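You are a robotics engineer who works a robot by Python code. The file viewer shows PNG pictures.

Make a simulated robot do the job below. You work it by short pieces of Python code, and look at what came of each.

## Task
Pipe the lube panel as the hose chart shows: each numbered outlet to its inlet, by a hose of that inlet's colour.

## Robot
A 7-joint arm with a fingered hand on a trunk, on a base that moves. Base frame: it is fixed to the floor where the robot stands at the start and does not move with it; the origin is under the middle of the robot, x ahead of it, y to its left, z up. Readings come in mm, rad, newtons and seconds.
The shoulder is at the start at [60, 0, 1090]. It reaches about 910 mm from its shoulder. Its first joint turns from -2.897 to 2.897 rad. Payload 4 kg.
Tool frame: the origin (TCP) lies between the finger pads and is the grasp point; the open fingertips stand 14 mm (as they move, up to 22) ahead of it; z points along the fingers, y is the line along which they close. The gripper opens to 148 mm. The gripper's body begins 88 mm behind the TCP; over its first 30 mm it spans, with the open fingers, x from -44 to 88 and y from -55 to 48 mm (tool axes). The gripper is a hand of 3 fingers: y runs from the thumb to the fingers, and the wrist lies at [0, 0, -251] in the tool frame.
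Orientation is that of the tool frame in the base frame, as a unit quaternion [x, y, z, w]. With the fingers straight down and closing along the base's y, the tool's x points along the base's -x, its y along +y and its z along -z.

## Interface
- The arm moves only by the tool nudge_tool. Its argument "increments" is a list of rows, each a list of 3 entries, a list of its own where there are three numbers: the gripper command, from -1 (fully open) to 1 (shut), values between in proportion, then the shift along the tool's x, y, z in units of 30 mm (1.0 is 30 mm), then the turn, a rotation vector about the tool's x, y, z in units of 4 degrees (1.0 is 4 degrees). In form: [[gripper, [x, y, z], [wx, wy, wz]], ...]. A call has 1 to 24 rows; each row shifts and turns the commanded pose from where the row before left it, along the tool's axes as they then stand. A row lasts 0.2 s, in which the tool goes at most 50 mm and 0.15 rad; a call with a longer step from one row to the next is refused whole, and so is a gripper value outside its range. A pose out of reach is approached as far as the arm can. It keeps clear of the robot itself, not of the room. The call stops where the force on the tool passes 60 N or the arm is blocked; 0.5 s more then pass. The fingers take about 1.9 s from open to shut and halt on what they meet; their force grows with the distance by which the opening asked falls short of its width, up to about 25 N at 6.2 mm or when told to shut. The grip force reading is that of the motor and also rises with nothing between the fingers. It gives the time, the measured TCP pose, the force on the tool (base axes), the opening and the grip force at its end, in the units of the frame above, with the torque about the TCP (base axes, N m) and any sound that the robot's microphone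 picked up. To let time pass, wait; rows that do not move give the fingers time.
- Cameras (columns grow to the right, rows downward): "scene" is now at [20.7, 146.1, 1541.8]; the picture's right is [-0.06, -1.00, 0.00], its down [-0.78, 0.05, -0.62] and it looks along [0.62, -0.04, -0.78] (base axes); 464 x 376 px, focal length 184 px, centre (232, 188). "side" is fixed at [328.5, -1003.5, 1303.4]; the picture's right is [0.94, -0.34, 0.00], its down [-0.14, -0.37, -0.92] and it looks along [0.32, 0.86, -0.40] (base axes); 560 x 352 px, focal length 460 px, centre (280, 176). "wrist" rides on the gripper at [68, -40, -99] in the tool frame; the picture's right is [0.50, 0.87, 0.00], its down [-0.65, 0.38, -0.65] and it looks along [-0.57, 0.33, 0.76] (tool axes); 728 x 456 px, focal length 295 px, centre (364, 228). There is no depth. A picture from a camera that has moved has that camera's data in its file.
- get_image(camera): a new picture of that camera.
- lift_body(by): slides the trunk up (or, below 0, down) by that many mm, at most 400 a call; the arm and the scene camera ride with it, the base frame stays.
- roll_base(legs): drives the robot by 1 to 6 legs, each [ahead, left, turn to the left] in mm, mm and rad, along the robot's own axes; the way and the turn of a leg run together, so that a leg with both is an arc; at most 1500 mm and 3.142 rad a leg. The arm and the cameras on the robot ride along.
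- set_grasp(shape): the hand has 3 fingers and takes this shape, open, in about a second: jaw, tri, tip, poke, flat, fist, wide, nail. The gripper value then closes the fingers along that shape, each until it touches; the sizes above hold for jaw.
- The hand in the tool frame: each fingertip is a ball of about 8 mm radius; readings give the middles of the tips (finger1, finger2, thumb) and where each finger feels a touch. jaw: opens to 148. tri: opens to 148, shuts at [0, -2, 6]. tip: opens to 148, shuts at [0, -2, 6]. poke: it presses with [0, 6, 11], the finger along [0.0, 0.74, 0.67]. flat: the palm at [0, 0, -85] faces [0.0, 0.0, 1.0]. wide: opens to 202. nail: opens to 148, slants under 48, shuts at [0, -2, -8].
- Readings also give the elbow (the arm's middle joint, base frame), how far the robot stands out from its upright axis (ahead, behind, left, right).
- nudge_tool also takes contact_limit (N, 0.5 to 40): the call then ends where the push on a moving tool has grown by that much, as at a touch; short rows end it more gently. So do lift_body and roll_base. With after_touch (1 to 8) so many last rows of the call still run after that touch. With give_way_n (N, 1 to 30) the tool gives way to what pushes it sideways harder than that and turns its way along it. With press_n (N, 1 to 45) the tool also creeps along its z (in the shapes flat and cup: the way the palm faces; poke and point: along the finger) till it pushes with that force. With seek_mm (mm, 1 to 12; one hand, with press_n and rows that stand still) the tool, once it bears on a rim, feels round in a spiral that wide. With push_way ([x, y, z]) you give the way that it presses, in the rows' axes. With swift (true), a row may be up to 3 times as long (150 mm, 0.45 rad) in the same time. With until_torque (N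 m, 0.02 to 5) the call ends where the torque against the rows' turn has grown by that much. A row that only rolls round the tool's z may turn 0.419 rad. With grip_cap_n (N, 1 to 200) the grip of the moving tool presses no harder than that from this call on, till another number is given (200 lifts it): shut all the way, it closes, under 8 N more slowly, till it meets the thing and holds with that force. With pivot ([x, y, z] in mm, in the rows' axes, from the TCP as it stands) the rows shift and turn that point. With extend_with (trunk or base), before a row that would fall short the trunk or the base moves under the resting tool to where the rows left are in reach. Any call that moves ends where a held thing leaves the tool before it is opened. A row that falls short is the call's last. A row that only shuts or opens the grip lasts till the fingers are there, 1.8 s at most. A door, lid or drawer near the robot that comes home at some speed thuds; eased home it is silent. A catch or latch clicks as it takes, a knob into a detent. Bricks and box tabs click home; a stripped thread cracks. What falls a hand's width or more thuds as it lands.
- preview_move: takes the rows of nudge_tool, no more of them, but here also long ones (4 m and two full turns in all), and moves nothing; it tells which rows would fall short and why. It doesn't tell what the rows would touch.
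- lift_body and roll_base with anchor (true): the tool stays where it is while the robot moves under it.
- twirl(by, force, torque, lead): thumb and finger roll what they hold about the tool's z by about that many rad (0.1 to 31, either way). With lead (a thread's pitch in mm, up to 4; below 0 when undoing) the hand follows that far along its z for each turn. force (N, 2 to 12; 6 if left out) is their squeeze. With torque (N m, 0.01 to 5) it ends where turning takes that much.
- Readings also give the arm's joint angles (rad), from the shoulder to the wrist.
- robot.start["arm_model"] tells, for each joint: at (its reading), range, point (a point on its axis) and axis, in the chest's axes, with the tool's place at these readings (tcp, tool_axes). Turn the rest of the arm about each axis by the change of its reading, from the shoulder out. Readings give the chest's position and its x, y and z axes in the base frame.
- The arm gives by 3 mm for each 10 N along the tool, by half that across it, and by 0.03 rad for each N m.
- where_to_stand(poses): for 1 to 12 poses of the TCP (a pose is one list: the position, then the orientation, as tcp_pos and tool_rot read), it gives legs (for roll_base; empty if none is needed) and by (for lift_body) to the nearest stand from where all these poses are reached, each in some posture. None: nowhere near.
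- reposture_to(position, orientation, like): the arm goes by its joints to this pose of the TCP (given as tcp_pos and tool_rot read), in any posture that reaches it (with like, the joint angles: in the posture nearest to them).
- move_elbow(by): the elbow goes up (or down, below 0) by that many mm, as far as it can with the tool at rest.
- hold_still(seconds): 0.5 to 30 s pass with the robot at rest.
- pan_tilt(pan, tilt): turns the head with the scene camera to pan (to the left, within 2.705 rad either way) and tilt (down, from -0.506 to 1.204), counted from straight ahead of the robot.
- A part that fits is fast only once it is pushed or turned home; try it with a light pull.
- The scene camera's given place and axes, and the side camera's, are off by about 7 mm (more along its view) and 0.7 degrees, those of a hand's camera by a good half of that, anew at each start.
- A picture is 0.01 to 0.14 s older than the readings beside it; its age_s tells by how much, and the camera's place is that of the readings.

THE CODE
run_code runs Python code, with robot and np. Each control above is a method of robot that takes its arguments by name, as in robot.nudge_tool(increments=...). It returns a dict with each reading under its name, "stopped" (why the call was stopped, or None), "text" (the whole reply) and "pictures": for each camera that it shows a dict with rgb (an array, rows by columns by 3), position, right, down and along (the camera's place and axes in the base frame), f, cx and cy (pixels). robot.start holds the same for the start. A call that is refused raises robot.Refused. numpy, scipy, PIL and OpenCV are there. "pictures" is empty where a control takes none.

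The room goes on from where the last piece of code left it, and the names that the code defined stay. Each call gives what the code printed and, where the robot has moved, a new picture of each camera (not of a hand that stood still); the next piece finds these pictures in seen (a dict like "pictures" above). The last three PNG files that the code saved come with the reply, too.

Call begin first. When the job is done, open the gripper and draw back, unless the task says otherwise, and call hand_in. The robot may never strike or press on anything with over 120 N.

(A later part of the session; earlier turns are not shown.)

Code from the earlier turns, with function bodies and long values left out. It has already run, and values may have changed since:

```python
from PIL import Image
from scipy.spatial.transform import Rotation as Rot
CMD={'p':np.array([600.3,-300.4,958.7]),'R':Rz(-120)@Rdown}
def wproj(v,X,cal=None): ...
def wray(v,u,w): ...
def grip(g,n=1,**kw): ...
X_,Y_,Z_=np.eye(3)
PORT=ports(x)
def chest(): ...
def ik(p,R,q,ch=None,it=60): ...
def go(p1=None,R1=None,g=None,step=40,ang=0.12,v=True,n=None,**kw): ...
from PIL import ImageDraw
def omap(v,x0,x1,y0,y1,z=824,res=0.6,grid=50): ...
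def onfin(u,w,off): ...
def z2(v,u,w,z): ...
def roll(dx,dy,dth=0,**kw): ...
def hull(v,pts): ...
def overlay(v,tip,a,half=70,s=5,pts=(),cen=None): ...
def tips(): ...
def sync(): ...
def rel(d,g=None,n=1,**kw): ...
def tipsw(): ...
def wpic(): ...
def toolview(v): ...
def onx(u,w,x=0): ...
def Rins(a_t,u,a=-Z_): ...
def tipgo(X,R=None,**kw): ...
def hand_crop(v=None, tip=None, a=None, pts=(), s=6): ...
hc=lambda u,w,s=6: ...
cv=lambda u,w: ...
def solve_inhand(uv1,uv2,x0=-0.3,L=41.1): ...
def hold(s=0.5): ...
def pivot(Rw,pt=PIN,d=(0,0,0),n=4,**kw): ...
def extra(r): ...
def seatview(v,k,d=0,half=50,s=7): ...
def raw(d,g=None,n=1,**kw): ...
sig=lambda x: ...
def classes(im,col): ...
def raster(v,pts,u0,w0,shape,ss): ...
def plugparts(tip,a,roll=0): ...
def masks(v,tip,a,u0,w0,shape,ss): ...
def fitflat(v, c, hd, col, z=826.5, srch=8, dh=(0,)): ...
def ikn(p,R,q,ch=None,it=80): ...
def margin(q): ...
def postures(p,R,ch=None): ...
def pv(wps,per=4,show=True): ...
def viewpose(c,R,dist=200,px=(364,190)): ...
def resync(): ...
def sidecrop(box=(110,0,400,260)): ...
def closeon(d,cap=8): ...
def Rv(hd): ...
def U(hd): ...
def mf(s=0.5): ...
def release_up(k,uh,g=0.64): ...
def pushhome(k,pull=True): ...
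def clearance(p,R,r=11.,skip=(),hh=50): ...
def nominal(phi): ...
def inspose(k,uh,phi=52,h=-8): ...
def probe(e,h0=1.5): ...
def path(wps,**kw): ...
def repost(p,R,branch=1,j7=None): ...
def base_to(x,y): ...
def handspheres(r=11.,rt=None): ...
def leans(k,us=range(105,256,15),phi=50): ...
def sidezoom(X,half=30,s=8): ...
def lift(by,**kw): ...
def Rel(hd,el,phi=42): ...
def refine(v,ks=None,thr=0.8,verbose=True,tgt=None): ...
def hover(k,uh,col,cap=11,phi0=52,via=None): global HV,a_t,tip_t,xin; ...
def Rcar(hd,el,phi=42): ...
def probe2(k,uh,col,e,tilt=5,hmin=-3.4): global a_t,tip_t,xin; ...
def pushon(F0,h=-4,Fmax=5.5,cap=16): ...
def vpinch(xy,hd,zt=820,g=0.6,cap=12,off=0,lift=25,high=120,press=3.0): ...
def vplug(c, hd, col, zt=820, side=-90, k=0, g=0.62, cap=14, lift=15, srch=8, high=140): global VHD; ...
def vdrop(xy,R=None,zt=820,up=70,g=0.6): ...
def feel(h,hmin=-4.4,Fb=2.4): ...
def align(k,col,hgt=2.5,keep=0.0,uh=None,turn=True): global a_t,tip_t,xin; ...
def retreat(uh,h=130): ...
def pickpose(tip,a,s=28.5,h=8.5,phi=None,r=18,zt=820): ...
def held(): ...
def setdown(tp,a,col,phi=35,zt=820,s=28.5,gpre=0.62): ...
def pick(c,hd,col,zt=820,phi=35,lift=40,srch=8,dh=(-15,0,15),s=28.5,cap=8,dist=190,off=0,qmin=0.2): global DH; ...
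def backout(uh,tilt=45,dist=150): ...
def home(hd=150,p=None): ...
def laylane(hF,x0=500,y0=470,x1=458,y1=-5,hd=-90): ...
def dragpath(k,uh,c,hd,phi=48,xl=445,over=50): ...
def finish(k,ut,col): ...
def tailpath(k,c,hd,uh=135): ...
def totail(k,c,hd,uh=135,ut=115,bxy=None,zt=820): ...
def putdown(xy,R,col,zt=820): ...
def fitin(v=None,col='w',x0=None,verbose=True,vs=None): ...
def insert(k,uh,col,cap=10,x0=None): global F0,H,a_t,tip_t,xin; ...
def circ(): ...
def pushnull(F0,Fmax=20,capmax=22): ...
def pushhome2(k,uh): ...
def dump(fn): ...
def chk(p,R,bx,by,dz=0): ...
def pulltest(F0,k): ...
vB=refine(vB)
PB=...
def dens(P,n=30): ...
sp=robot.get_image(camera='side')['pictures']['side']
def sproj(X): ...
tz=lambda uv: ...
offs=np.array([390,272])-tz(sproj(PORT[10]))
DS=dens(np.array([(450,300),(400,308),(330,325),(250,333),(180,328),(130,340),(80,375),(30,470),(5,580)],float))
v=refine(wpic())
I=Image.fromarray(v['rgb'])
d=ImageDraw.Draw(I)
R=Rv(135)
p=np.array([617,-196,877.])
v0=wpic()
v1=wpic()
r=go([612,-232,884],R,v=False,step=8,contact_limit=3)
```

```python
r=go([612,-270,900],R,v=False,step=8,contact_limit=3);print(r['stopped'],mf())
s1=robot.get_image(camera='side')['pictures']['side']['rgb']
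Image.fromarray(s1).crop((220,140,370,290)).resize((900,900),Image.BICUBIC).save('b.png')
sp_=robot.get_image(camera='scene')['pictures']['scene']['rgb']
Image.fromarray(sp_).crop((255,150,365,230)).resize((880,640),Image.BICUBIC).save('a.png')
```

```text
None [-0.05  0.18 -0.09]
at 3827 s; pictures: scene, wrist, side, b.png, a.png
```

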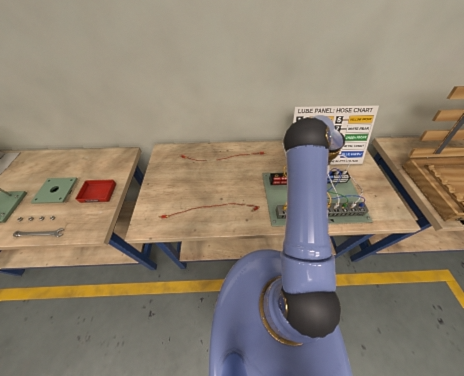

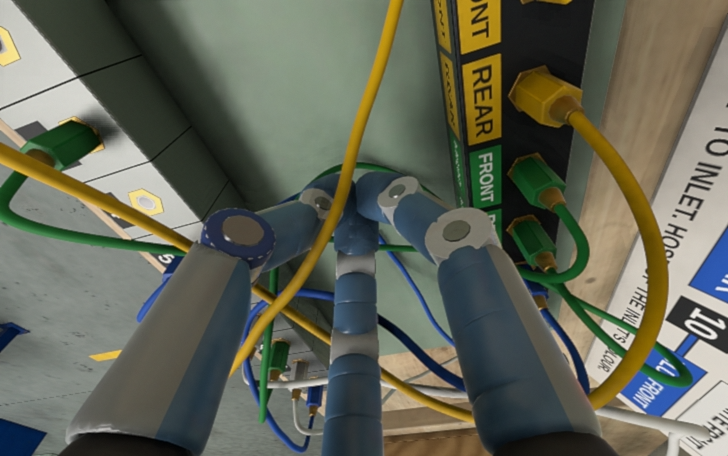

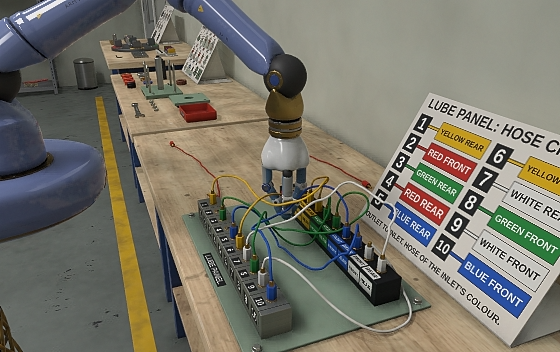

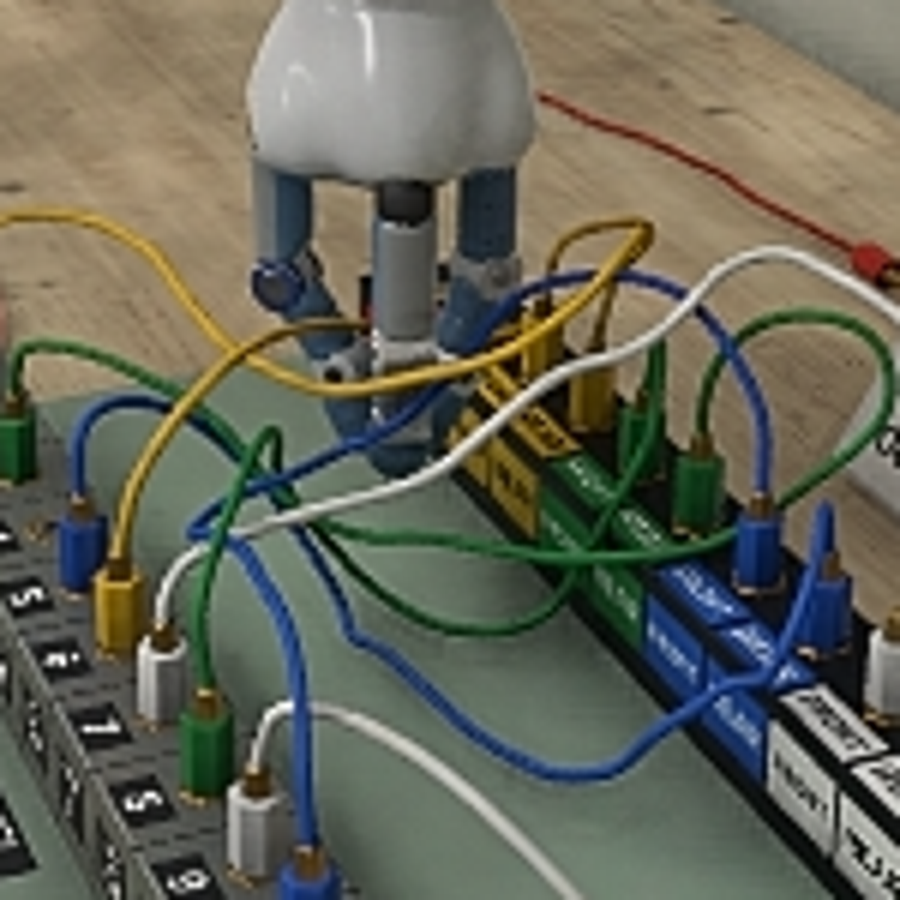

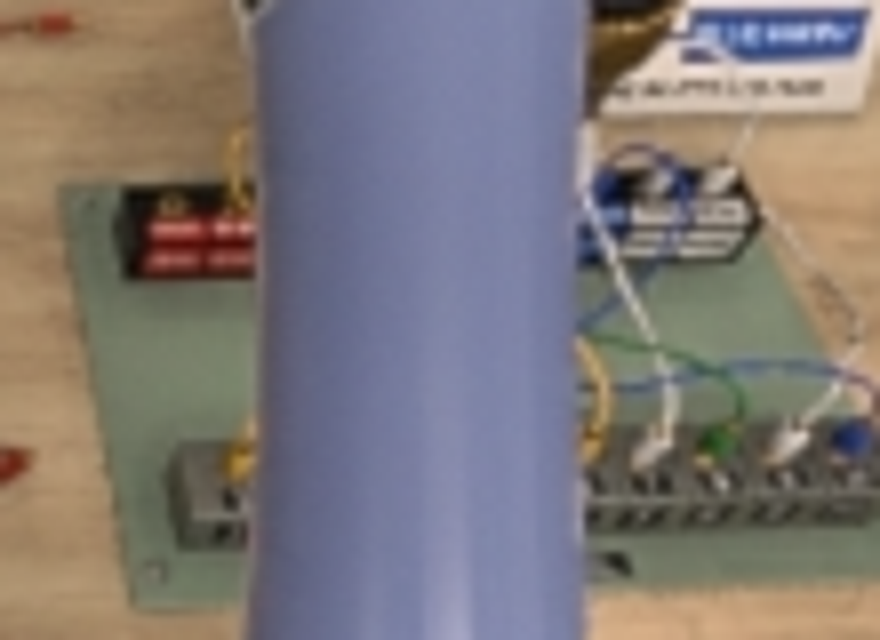

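```python
wps=[([612,-232,890],Rv(135)),([622,-198,897],Rv(130)),([650,-178,927],Rv(110)),([692,-175,955],Rv(95)),([702,-215,965],Rv(95)),([697,-255,962],Rv(100))]
r=pv(wps,per=4)
for P_,R_ in wps[:4]:
    r=go(P_,R_,v=False,step=10,ang=0.08,contact_limit=3)
    if r['stopped']:break
print(mf())
s1=robot.get_image(camera='side')['pictures']['side']['rgb']
Image.fromarray(s1).crop((220,120,370,270)).resize((750,750),Image.BICUBIC).save('b.png')
```

```text
PV: every row is in reach
fingertips at the last pose, as now bent (base frame): [[705.0, -257.0, 955.0], [692.0, -260.0, 954.0], [696.0, -249.0, 955.0]]
[-0.46 -0.27 -0.74]
at 3838 s; pictures: scene, wrist, side, b.png
```

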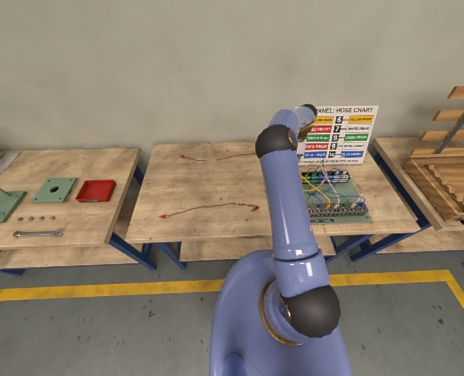

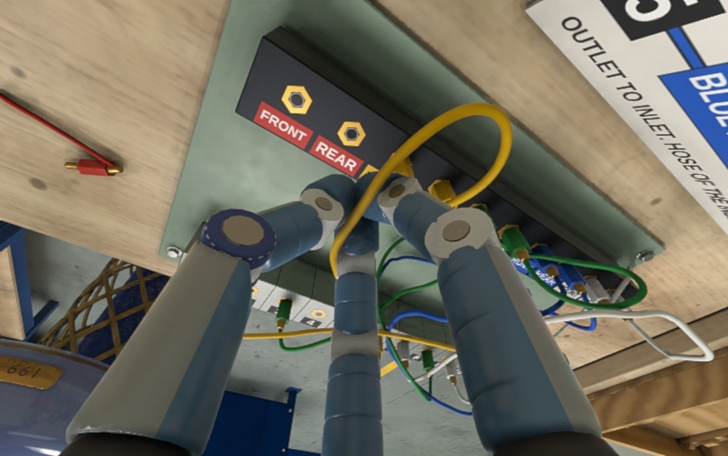

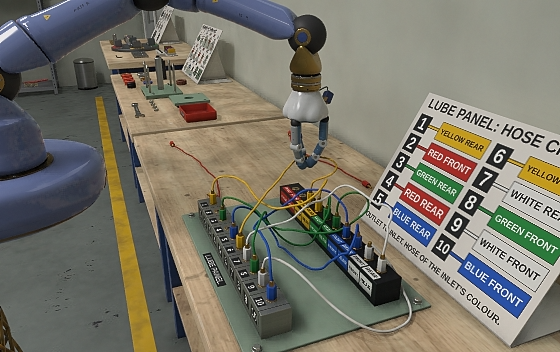

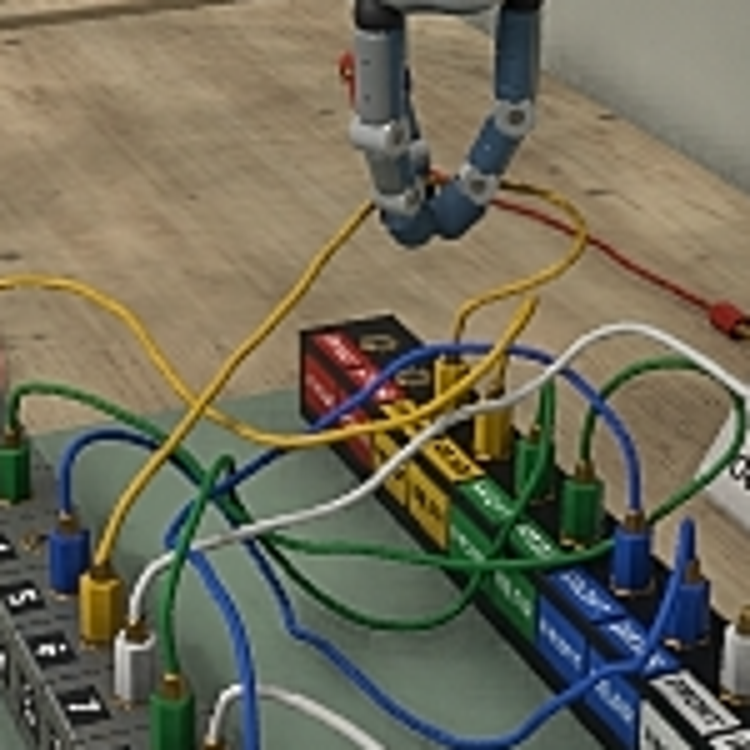

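```python
for P_,R_ in [([702,-215,965],Rv(95)),([700,-270,965],Rv(100)),([660,-285,948],Rv(108))]:
    r=go(P_,R_,v=False,step=10,ang=0.08,contact_limit=3)
    if r['stopped']:break
print(mf())
s1=robot.get_image(camera='side')['pictures']['side']['rgb']
Image.fromarray(s1).crop((220,120,370,270)).resize((750,750),Image.BICUBIC).save('b.png')
```

```text
[0.45 0.33 0.43]
at 3848 s; pictures: scene, wrist, side, b.png
```

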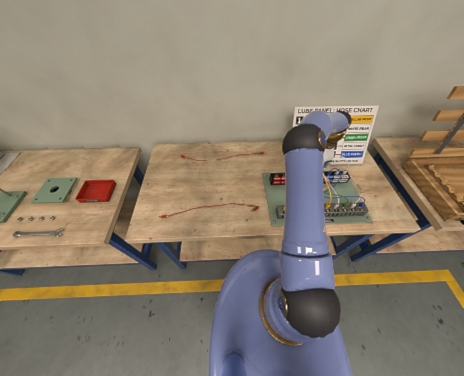

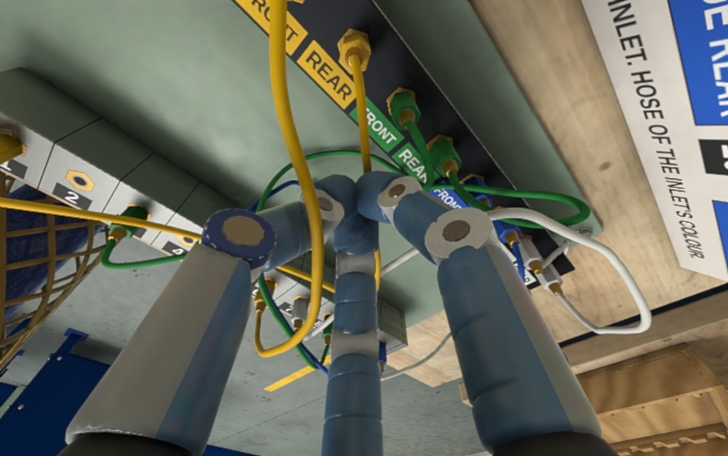

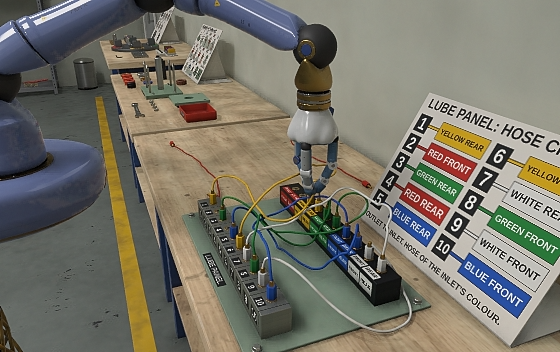

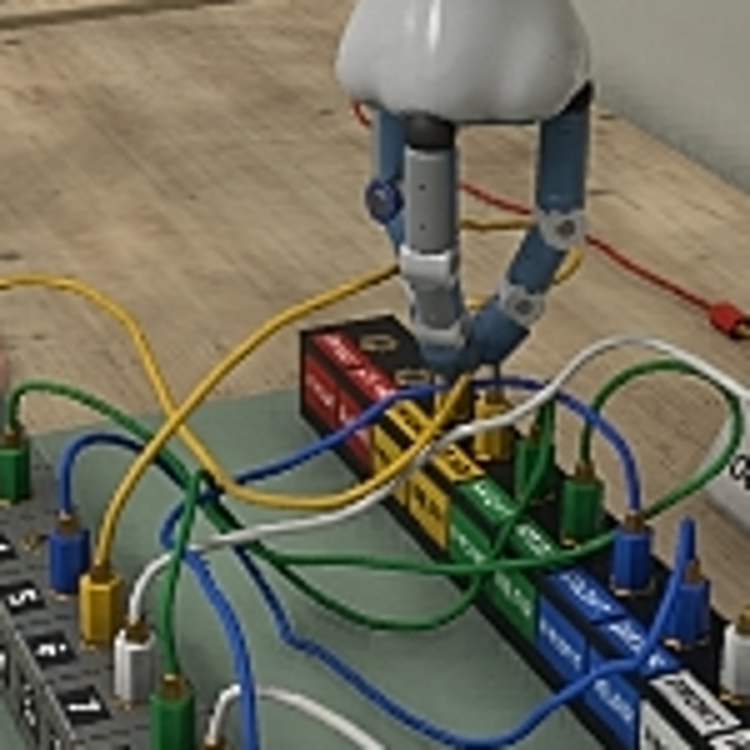

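```python
for P_,R_ in [([668,-295,975],Rv(108)),([668,-345,978],Rv(105)),([660,-380,978],Rv(100))]:
    r=go(P_,R_,v=False,step=10,ang=0.08,contact_limit=2.5)
    if r['stopped']:break
print(mf(2))
s1=robot.get_image(camera='side')['pictures']['side']['rgb']
Image.fromarray(s1).crop((220,120,390,290)).resize((850,850),Image.BICUBIC).save('b.png')
```

```text
[ 0.07  0.19 -0.07]
at 3860 s; pictures: scene, wrist, side, b.png
```

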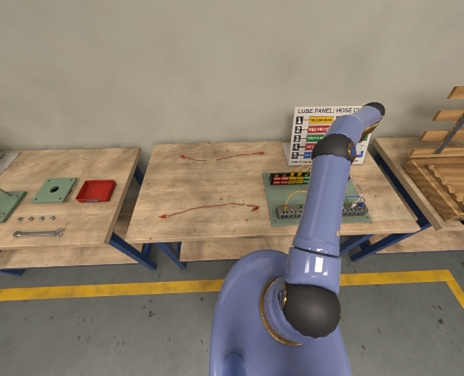

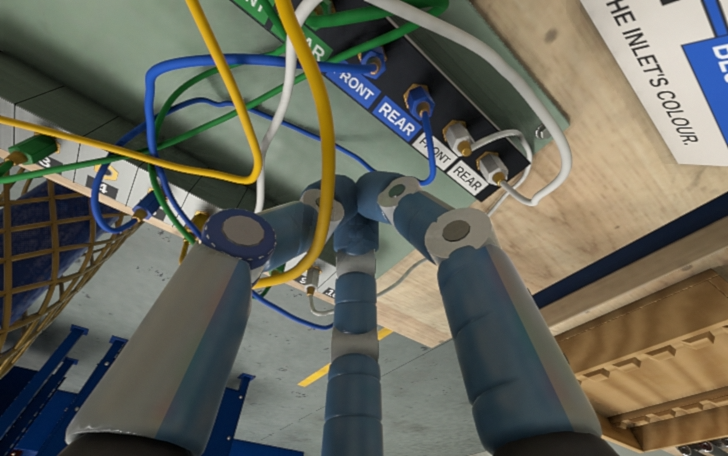

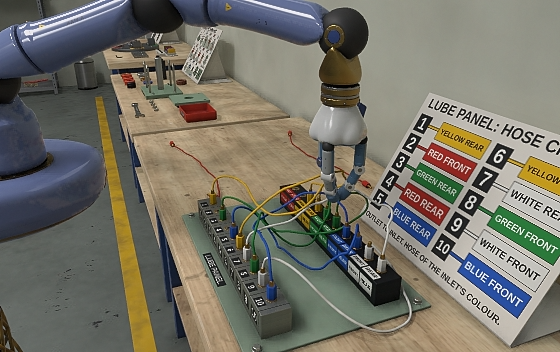

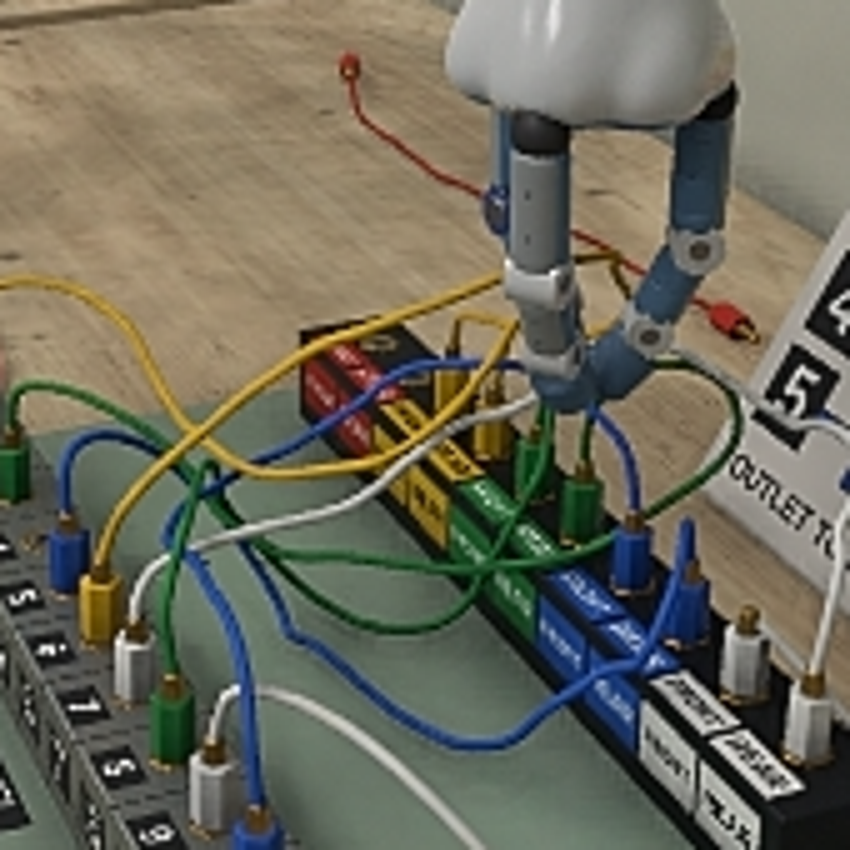

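```python
grip(0.55,4);hold(1.0)
r=go(CMD['p']+[0,-5,60],v=False,step=10,contact_limit=2.5);hold(2)
s1=robot.get_image(camera='side')['pictures']['side']['rgb']
Image.fromarray(s1).crop((220,120,390,290)).resize((850,850),Image.BICUBIC).save('b.png')
```

```text
t 3866.8 p [659.6, -382.8, 1017.7] F [-1.0, 0.4, -1.3] w 32.3 ff 0.0 stop stopped in row 6: the force on the tool changed by as much as was asked; the commanded pose now lies on the row's line, as far along as the tool got
   err [ -0.4   2.2 -20.3] [0.   0.   0.33]
   >> stopped in row 6: the force on the tool changed by as much as was asked; the commanded pose now lies on the row's line, as far along as the tool got
at 3869 s; pictures: scene, wrist, side, b.png
```

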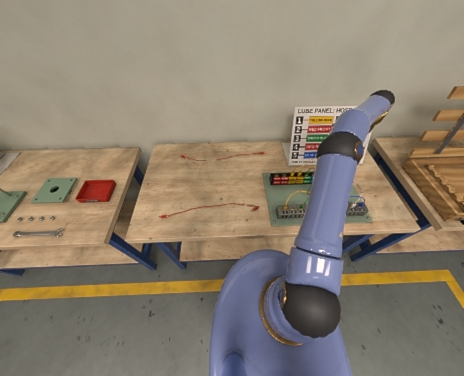

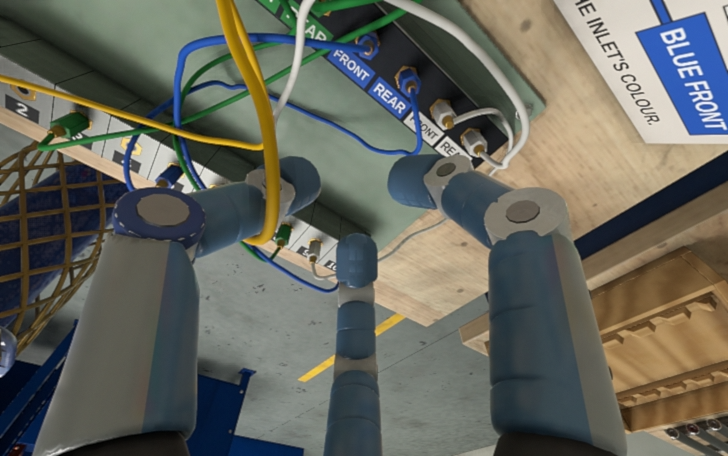

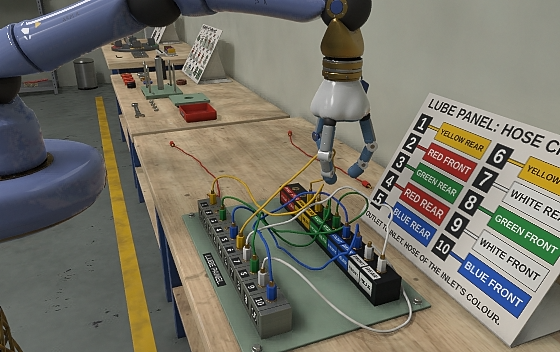

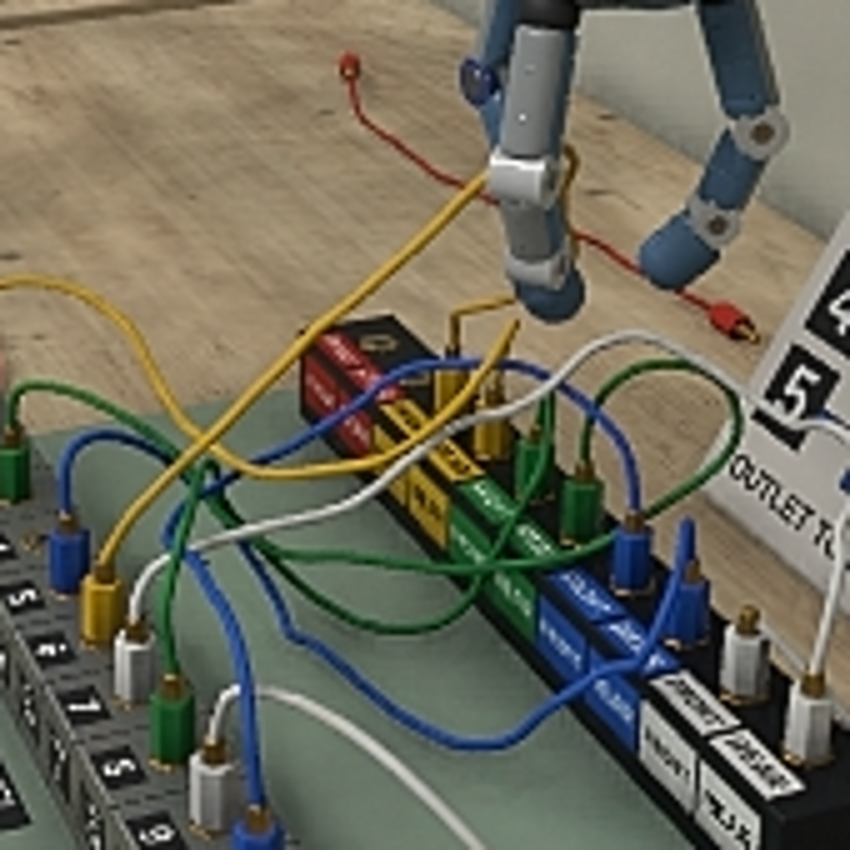

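```python
go([660,-382,985],v=False,step=10)
p0=CMD['p'].copy();R0=CMD['R'].copy()
for g in (0.35,0.15,-0.05,-0.25,-0.45,-0.65):
    go(p0-U(100)*(0.55-g)*37,R0,g=g,v=False,n=2)
hold(1);tips();print(tipsw())
s1=robot.get_image(camera='side')['pictures']['side']['rgb']
Image.fromarray(s1).crop((220,120,420,290)).resize((1000,850),Image.BICUBIC).save('b.png')
```

```text
w 120.5 ff 0.0 tips [[60.0, 34.0, 5.9], [-60.1, 34.1, 6.0], [0.1, -68.7, 6.0]] touch None F [0.27, 0.23, 0.01]
[[ 732.38 -447.91  979.94]
 [ 614.2  -469.3   979.82]
 [ 655.22 -357.46  980.04]]
at 3876 s; pictures: scene, wrist, side, b.png
```

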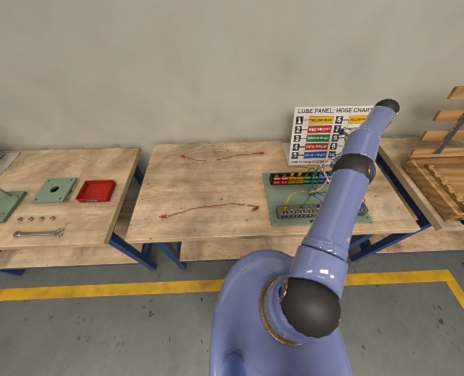

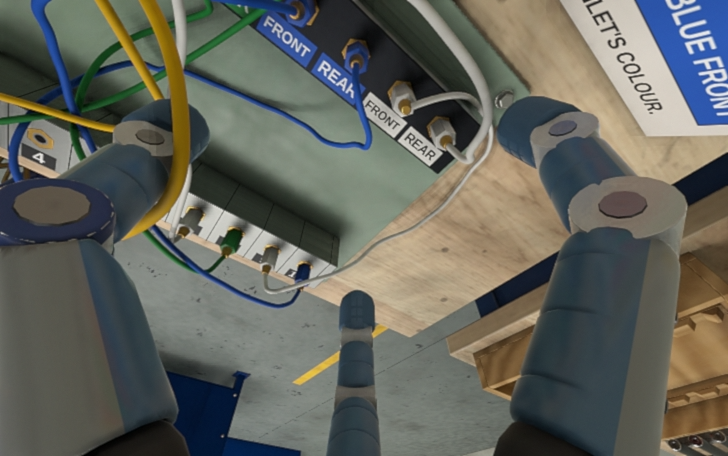

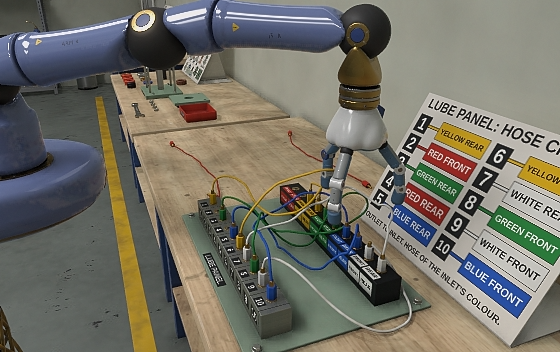

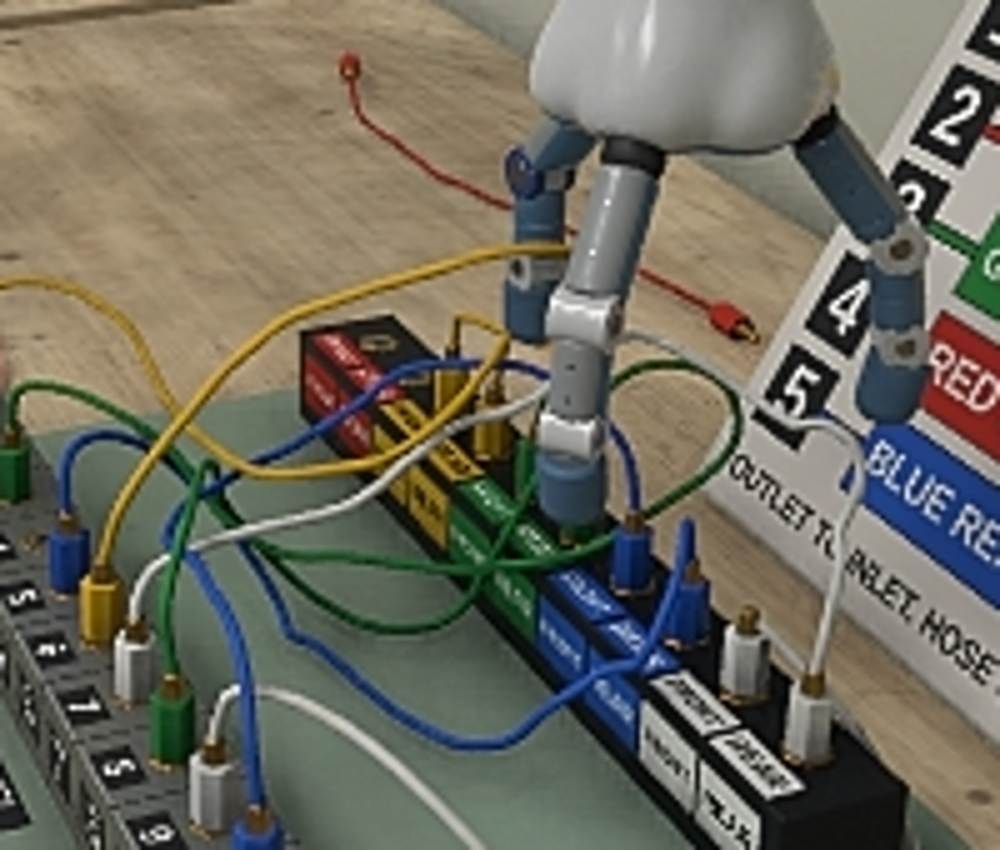

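```python
p0=CMD['p'].copy();R0=CMD['R'].copy()
go(p0-U(100)*12,R0,g=-1,v=False,n=3);hold()
th=tipsw()[2];w=np.cross(U(100),Z_)
R1=Rot.from_rotvec(w*np.radians(12)).as_matrix()@R0
p1=th-R1@np.array([0,-82,6.])+[0,0,26]
print(p1,R1[:,2],[np.round(p1+R1@np.array(t)) for t in ([71,41,6],[-71,41,6])])
r=pv([(p1,R1),(p1+[0,10,45],R1)],per=4)
if 'every row' in r['text']:
    r=go(p1,R1,v=False,step=8,ang=0.05,contact_limit=2.5)
    if not r['stopped']: go(p1+[0,10,45],R1,v=False,step=8,contact_limit=2.5)
hold(2)
s1=robot.get_image(camera='side')['pictures']['side']['rgb']
Image.fromarray(s1).crop((220,120,420,290)).resize((1000,850),Image.BICUBIC).save('b.png')
```

```text
t 3876.5 p [667.3, -431.1, 984.0] F [-0.3, 0.3, -0.7] w 148.0 ff 0.0 stop None
   err [-2.49  6.44 -1.  ] [0.11 0.01 0.  ]
   >> out of reach, approached as far as the arm can: row 3 (row 3: the arm is stretched; short by 6.0 mm and 0.0 rad)
[ 667.1  -430.97  993.02] [-0.04  0.2  -0.98] [array([ 744., -456.,  979.]), array([ 604., -482.,  979.])]
PV: every row is in reach
fingertips at the last pose, as now bent (base frame): [[744.0, -447.0, 1025.0], [604.0, -472.0, 1025.0], [653.0, -341.0, 1050.0]]
t 3878.3 p [663.6, -430.7, 985.2] F [0.6, -0.9, -0.3] w 148.0 ff 0.1 stop None
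   err [-3.5   0.27 -7.82] [-10.8   -1.87  -0.11]
t 3878.8 p [662.4, -429.5, 986.5] F [-0.4, 0.4, 0.0] w 148.0 ff 0.0 stop None
   err [ -4.7   -8.53 -51.52] [-10.23  -1.81  -0.12]
   >> out of reach, approached as far as the arm can: row 1 (row 1: the arm is stretched; short by 7.0 mm and 0.017 rad)
at 3881 s; pictures: scene, wrist, side, b.png
```

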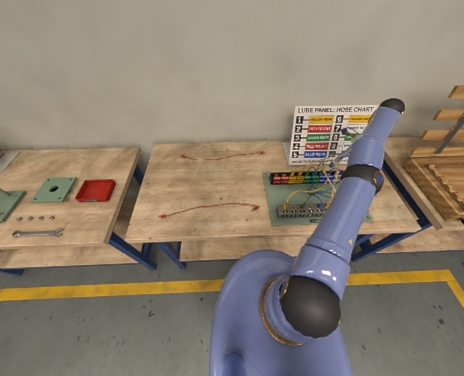

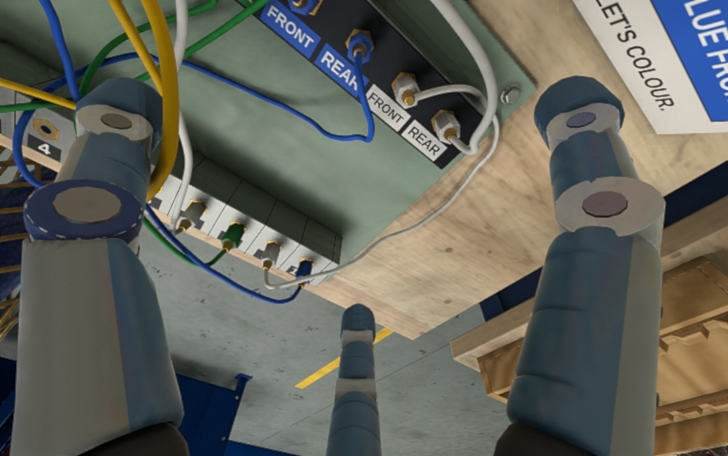

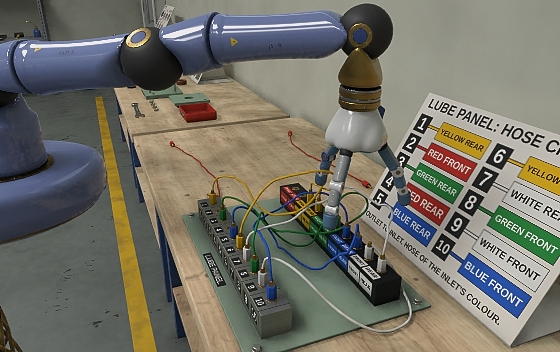

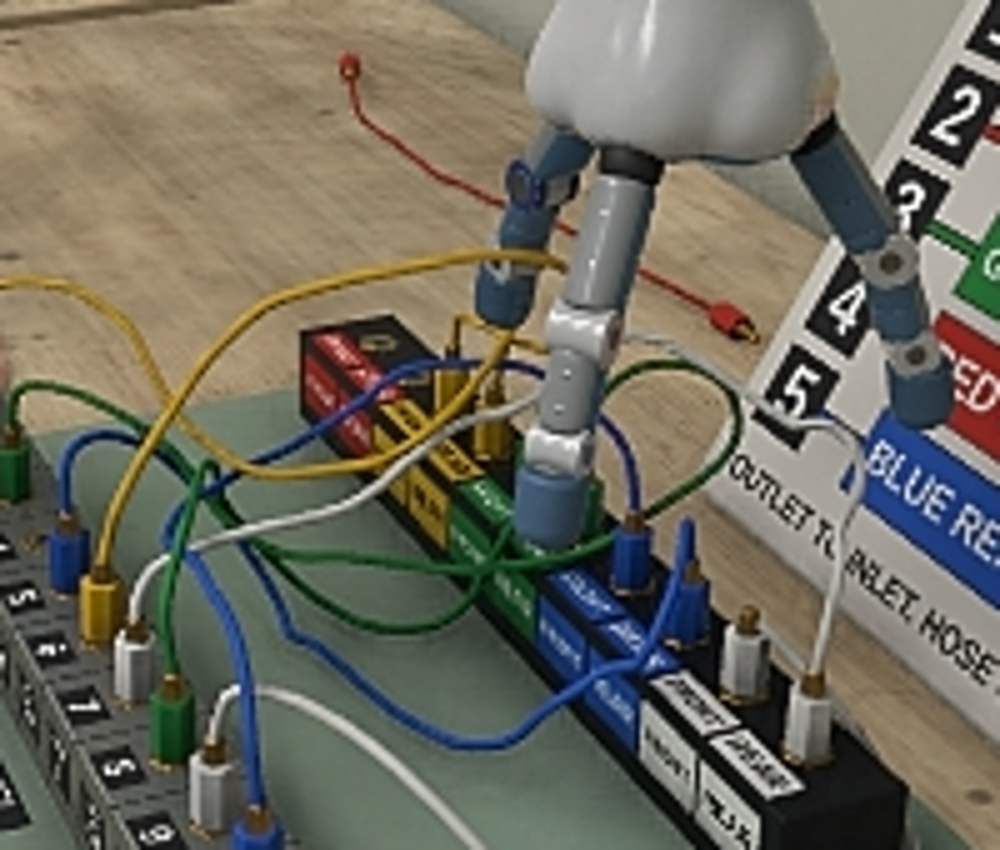

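```python
roll(0,-130,anchor=True);hold();sync()
r=go(CMD['p']+[0,0,70],v=False,step=8,contact_limit=2.5);hold(3)
s1=robot.get_image(camera='side')['pictures']['side']['rgb']
Image.fromarray(s1).crop((220,120,420,290)).resize((1000,850),Image.BICUBIC).save('b.png')
```

```text
rolled [62.3, -63.0, -0.005] [63.7, -66.0, 1145.4] None ['cut short: leg 1']
t 3884.1 p [662.9, -428.8, 1016.5] F [0.0, -0.2, 0.3] w 148.0 ff 0.0 stop None
   err [  1.2   0.9 -39.1] [ 0.01 -0.11 -0.  ]
   >> out of reach, approached as far as the arm can: row 5 (row 5: the arm is stretched; short by 8.0 mm and 0.0 rad)
at 3887 s; pictures: scene, wrist, side, b.png
```

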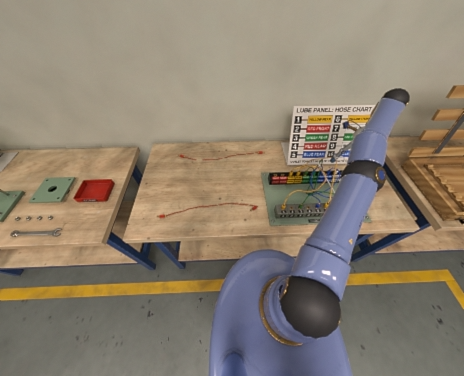

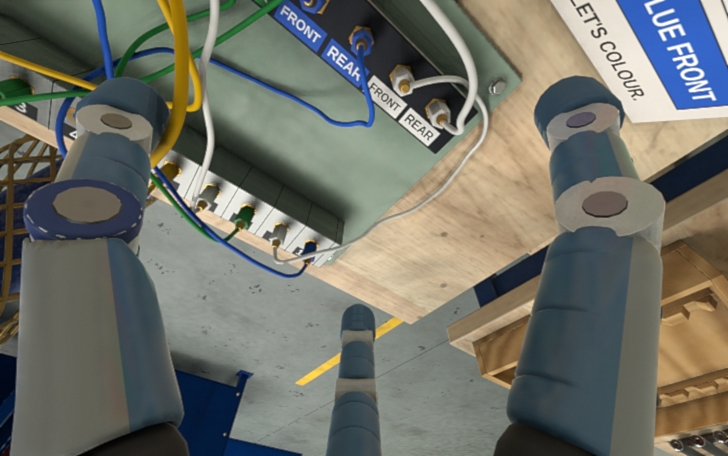

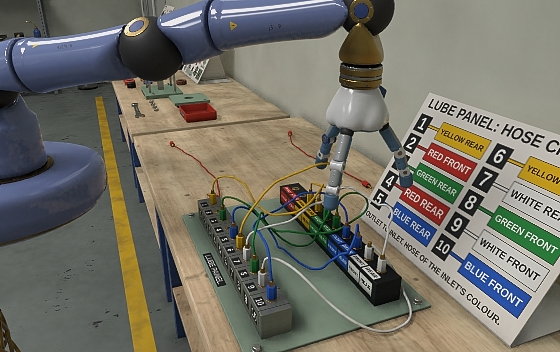

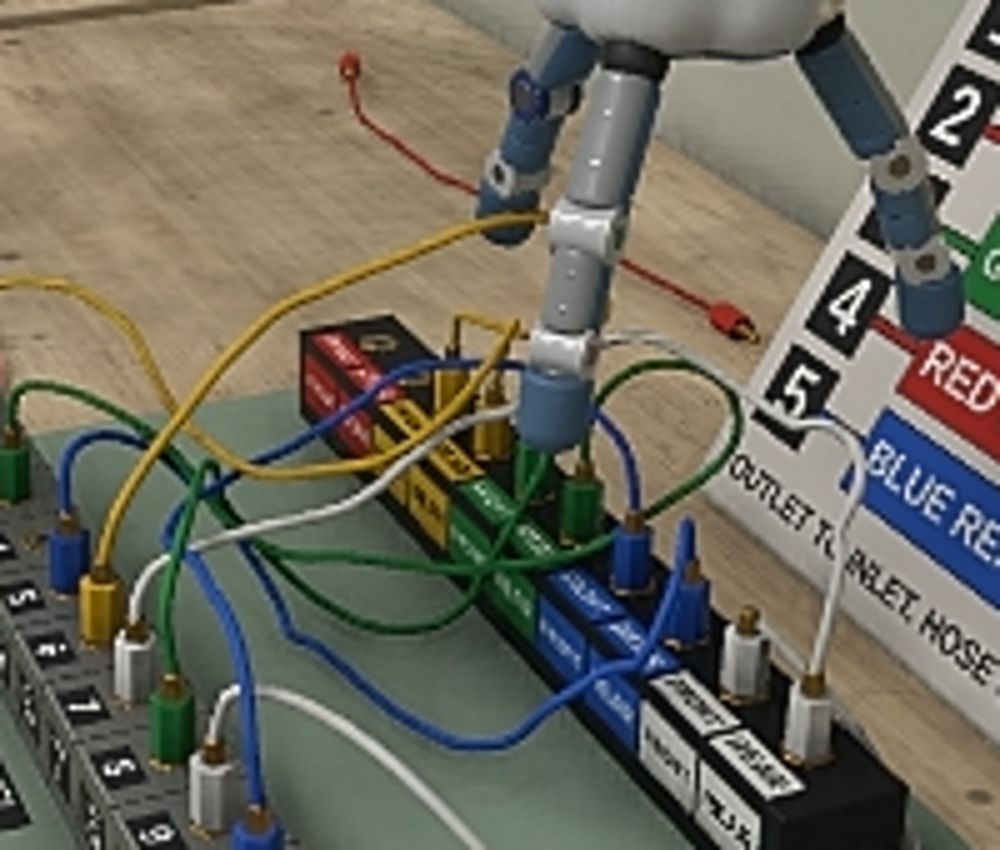

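```python
r=go([648,-420,1050],v=False,step=8,contact_limit=2.5)
if not r['stopped']: r=go([635,-410,1085],v=False,step=8,contact_limit=2.5)
hold(4)
s1=robot.get_image(camera='side')['pictures']['side']['rgb']
Image.fromarray(s1).crop((220,120,420,290)).resize((1000,850),Image.BICUBIC).save('b.png')
```

```text
at 3895 s; pictures: scene, wrist, side, b.png
```

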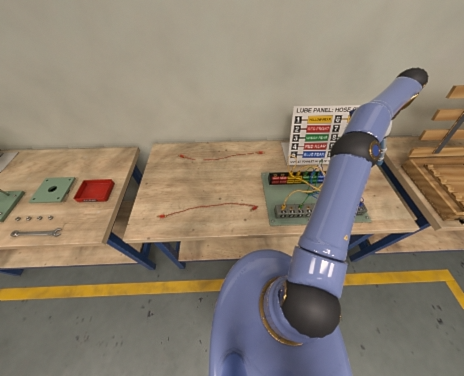

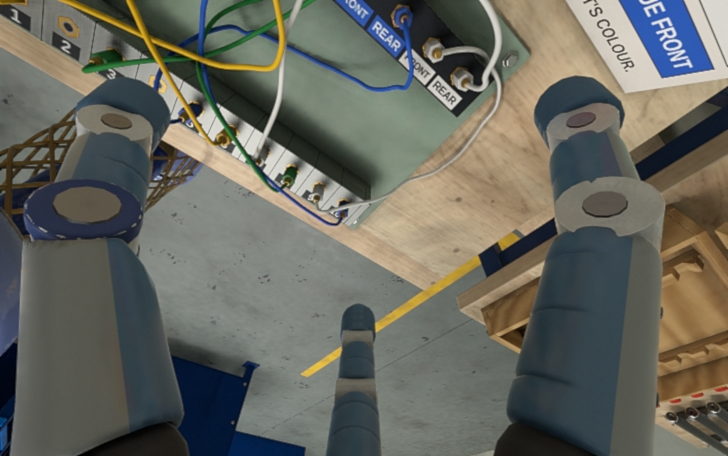

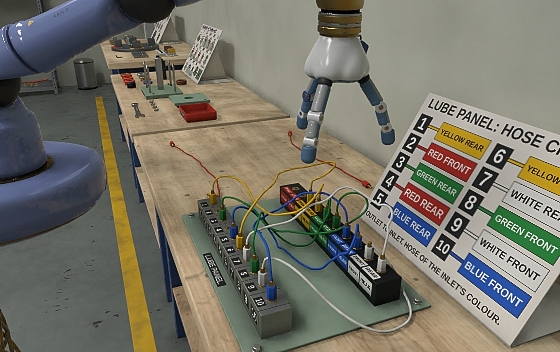

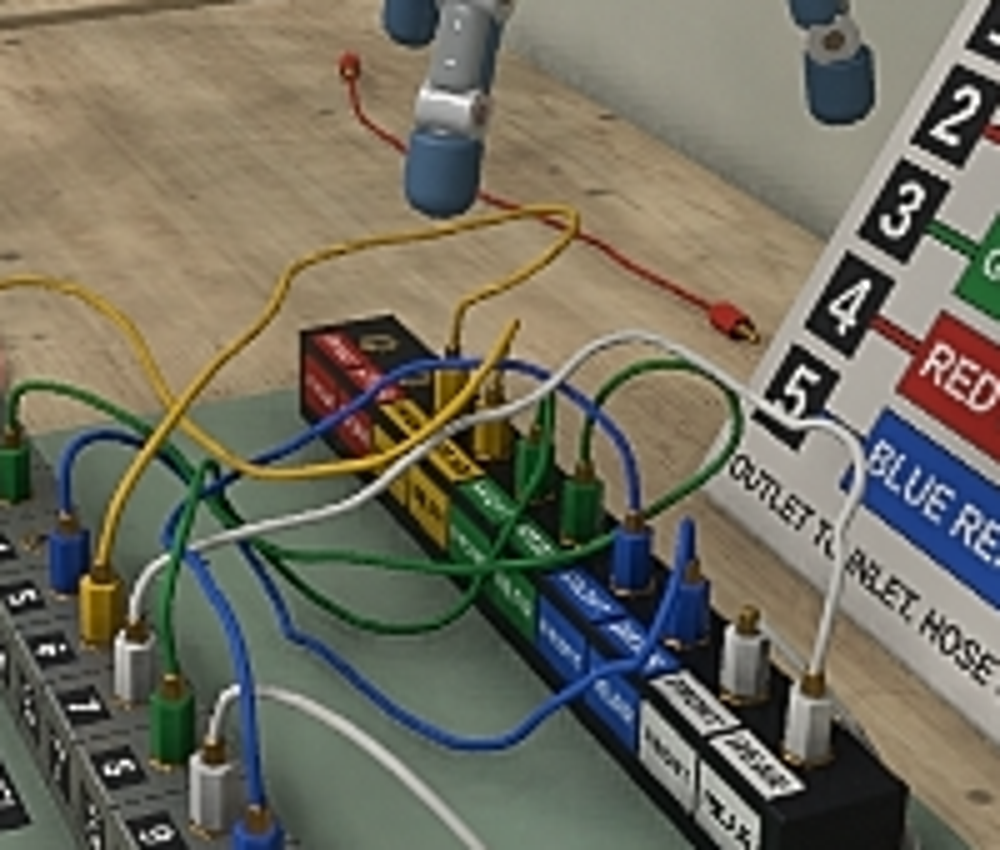

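```python
path([([620,-300,1100],Rv(120)),([650,-90,1075],Rv(150))],g=0);hold(2);vB=refine(wpic())
path([([640,-160,1075],Rv(200))],g=0);hold();vC=refine(wpic())
Image.fromarray(vB['rgb']).save('a.png')
s1=robot.get_image(camera='side')['pictures']['side']['rgb']
Image.fromarray(s1).crop((220,120,420,290)).resize((1000,850),Image.BICUBIC).save('b.png')
```

```text
no ports
no ports
at 3902 s; pictures: scene, wrist, side, a.png, b.png
```

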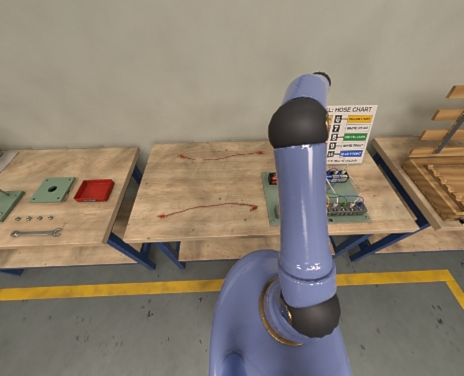

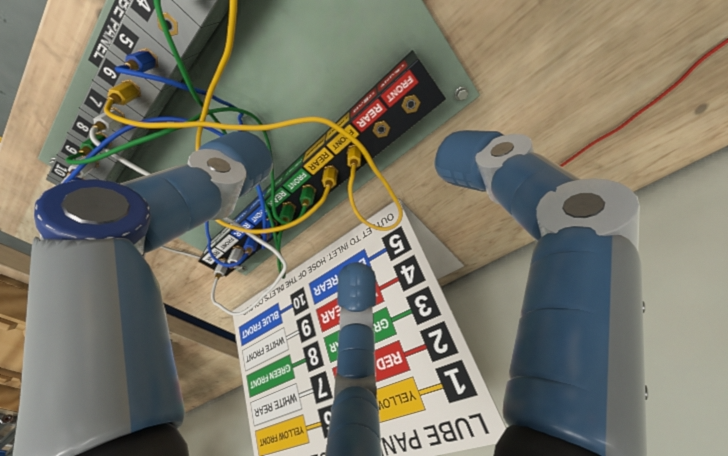

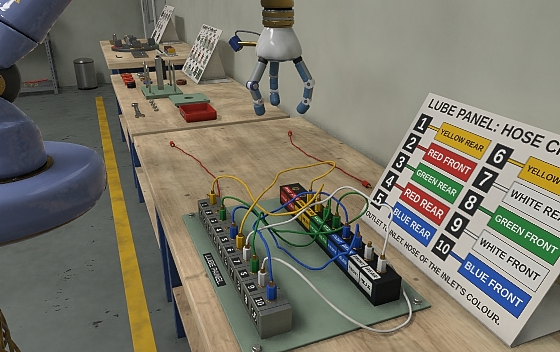

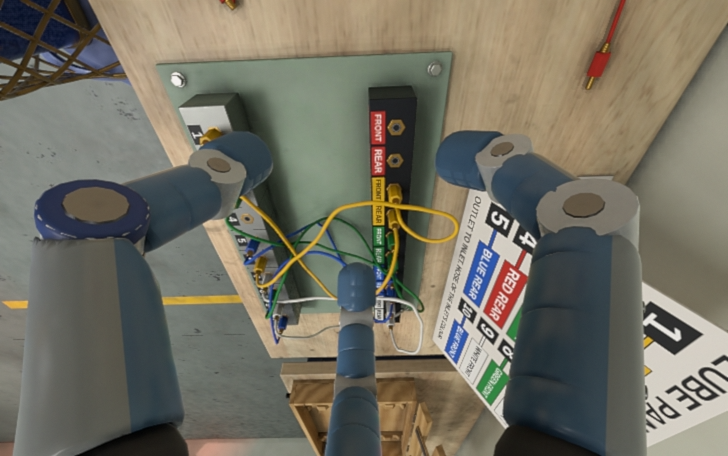

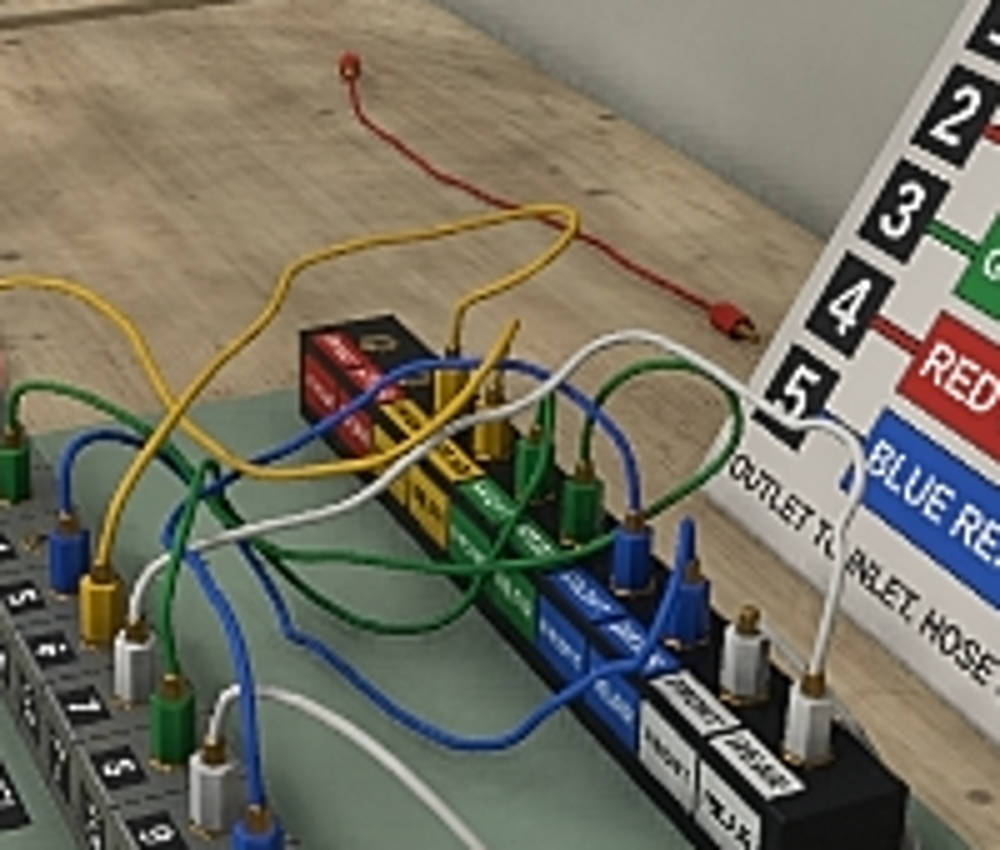

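```python
PB=np.array([(398,205),(405,228),(425,240),(450,240),(459,228),(448,216),(420,208),(395,204),(370,203),(345,208),(328,222),(315,245),(290,265)],float)
PC=np.array([(354,168),(351,195),(360,218),(380,229),(398,224),(401,208),(385,180),(365,152),(345,131),(320,120),(295,121),(265,127),(230,127),(190,124),(150,125),(115,124)],float)
DC=dens(PC)
for uv in PB:
    o,d=wray(vB,*uv);res=[]
    for z in np.arange(880,1020,1.0):
        X=o+d*(z-o[2])/d[2];res.append((np.linalg.norm(DC-wproj(vC,X),axis=1).min(),X))
    e=np.array([r[0] for r in res]);idx=[i for i in range(1,len(e)-1) if e[i]<=e[i-1] and e[i]<=e[i+1] and e[i]<1.5]
    print(uv,[np.round(res[i][1]).tolist() for i in idx][:4])
path([([560,0,1060],Rv(150))],g=0)
base_to(0,250);sync()
path([([500,440,1020],Rv(150))],g=0);hold();v=wpic()
Image.fromarray(np.array(omap(v,380,700,-80,520,z=826,res=0.6))).save('a.png')
```

```text
[398. 205.] [[692.0, -211.0, 903.0], [686.0, -180.0, 944.0]]
[405. 228.] [[697.0, -217.0, 935.0], [687.0, -168.0, 991.0]]
[425. 240.] [[718.0, -225.0, 945.0], [701.0, -171.0, 1002.0]]
[450. 240.] []
[459. 228.] [[765.0, -239.0, 910.0], [753.0, -216.0, 937.0], [752.0, -213.0, 940.0]]
[448. 216.] [[733.0, -188.0, 952.0]]
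[420. 208.] [[707.0, -183.0, 946.0]]
[395. 204.] [[683.0, -180.0, 943.0]]
[370. 203.] [[660.0, -179.0, 942.0]]
[345. 208.] [[636.0, -185.0, 942.0], [636.0, -184.0, 944.0]]
[328. 222.] [[615.0, -219.0, 922.0], [615.0, -217.0, 924.0], [615.0, -216.0, 926.0], [616.0, -214.0, 928.0]]
[315. 245.] []
[290. 265.] [[571.0, -261.0, 946.0], [571.0, -259.0, 948.0], [572.0, -257.0, 950.0], [573.0, -255.0, 952.0]]
rolled [2.9, 245.5, -0.006] [1.3, 247.0, 1145.1] None []
at 3909 s; pictures: scene, wrist, side, a.png
```

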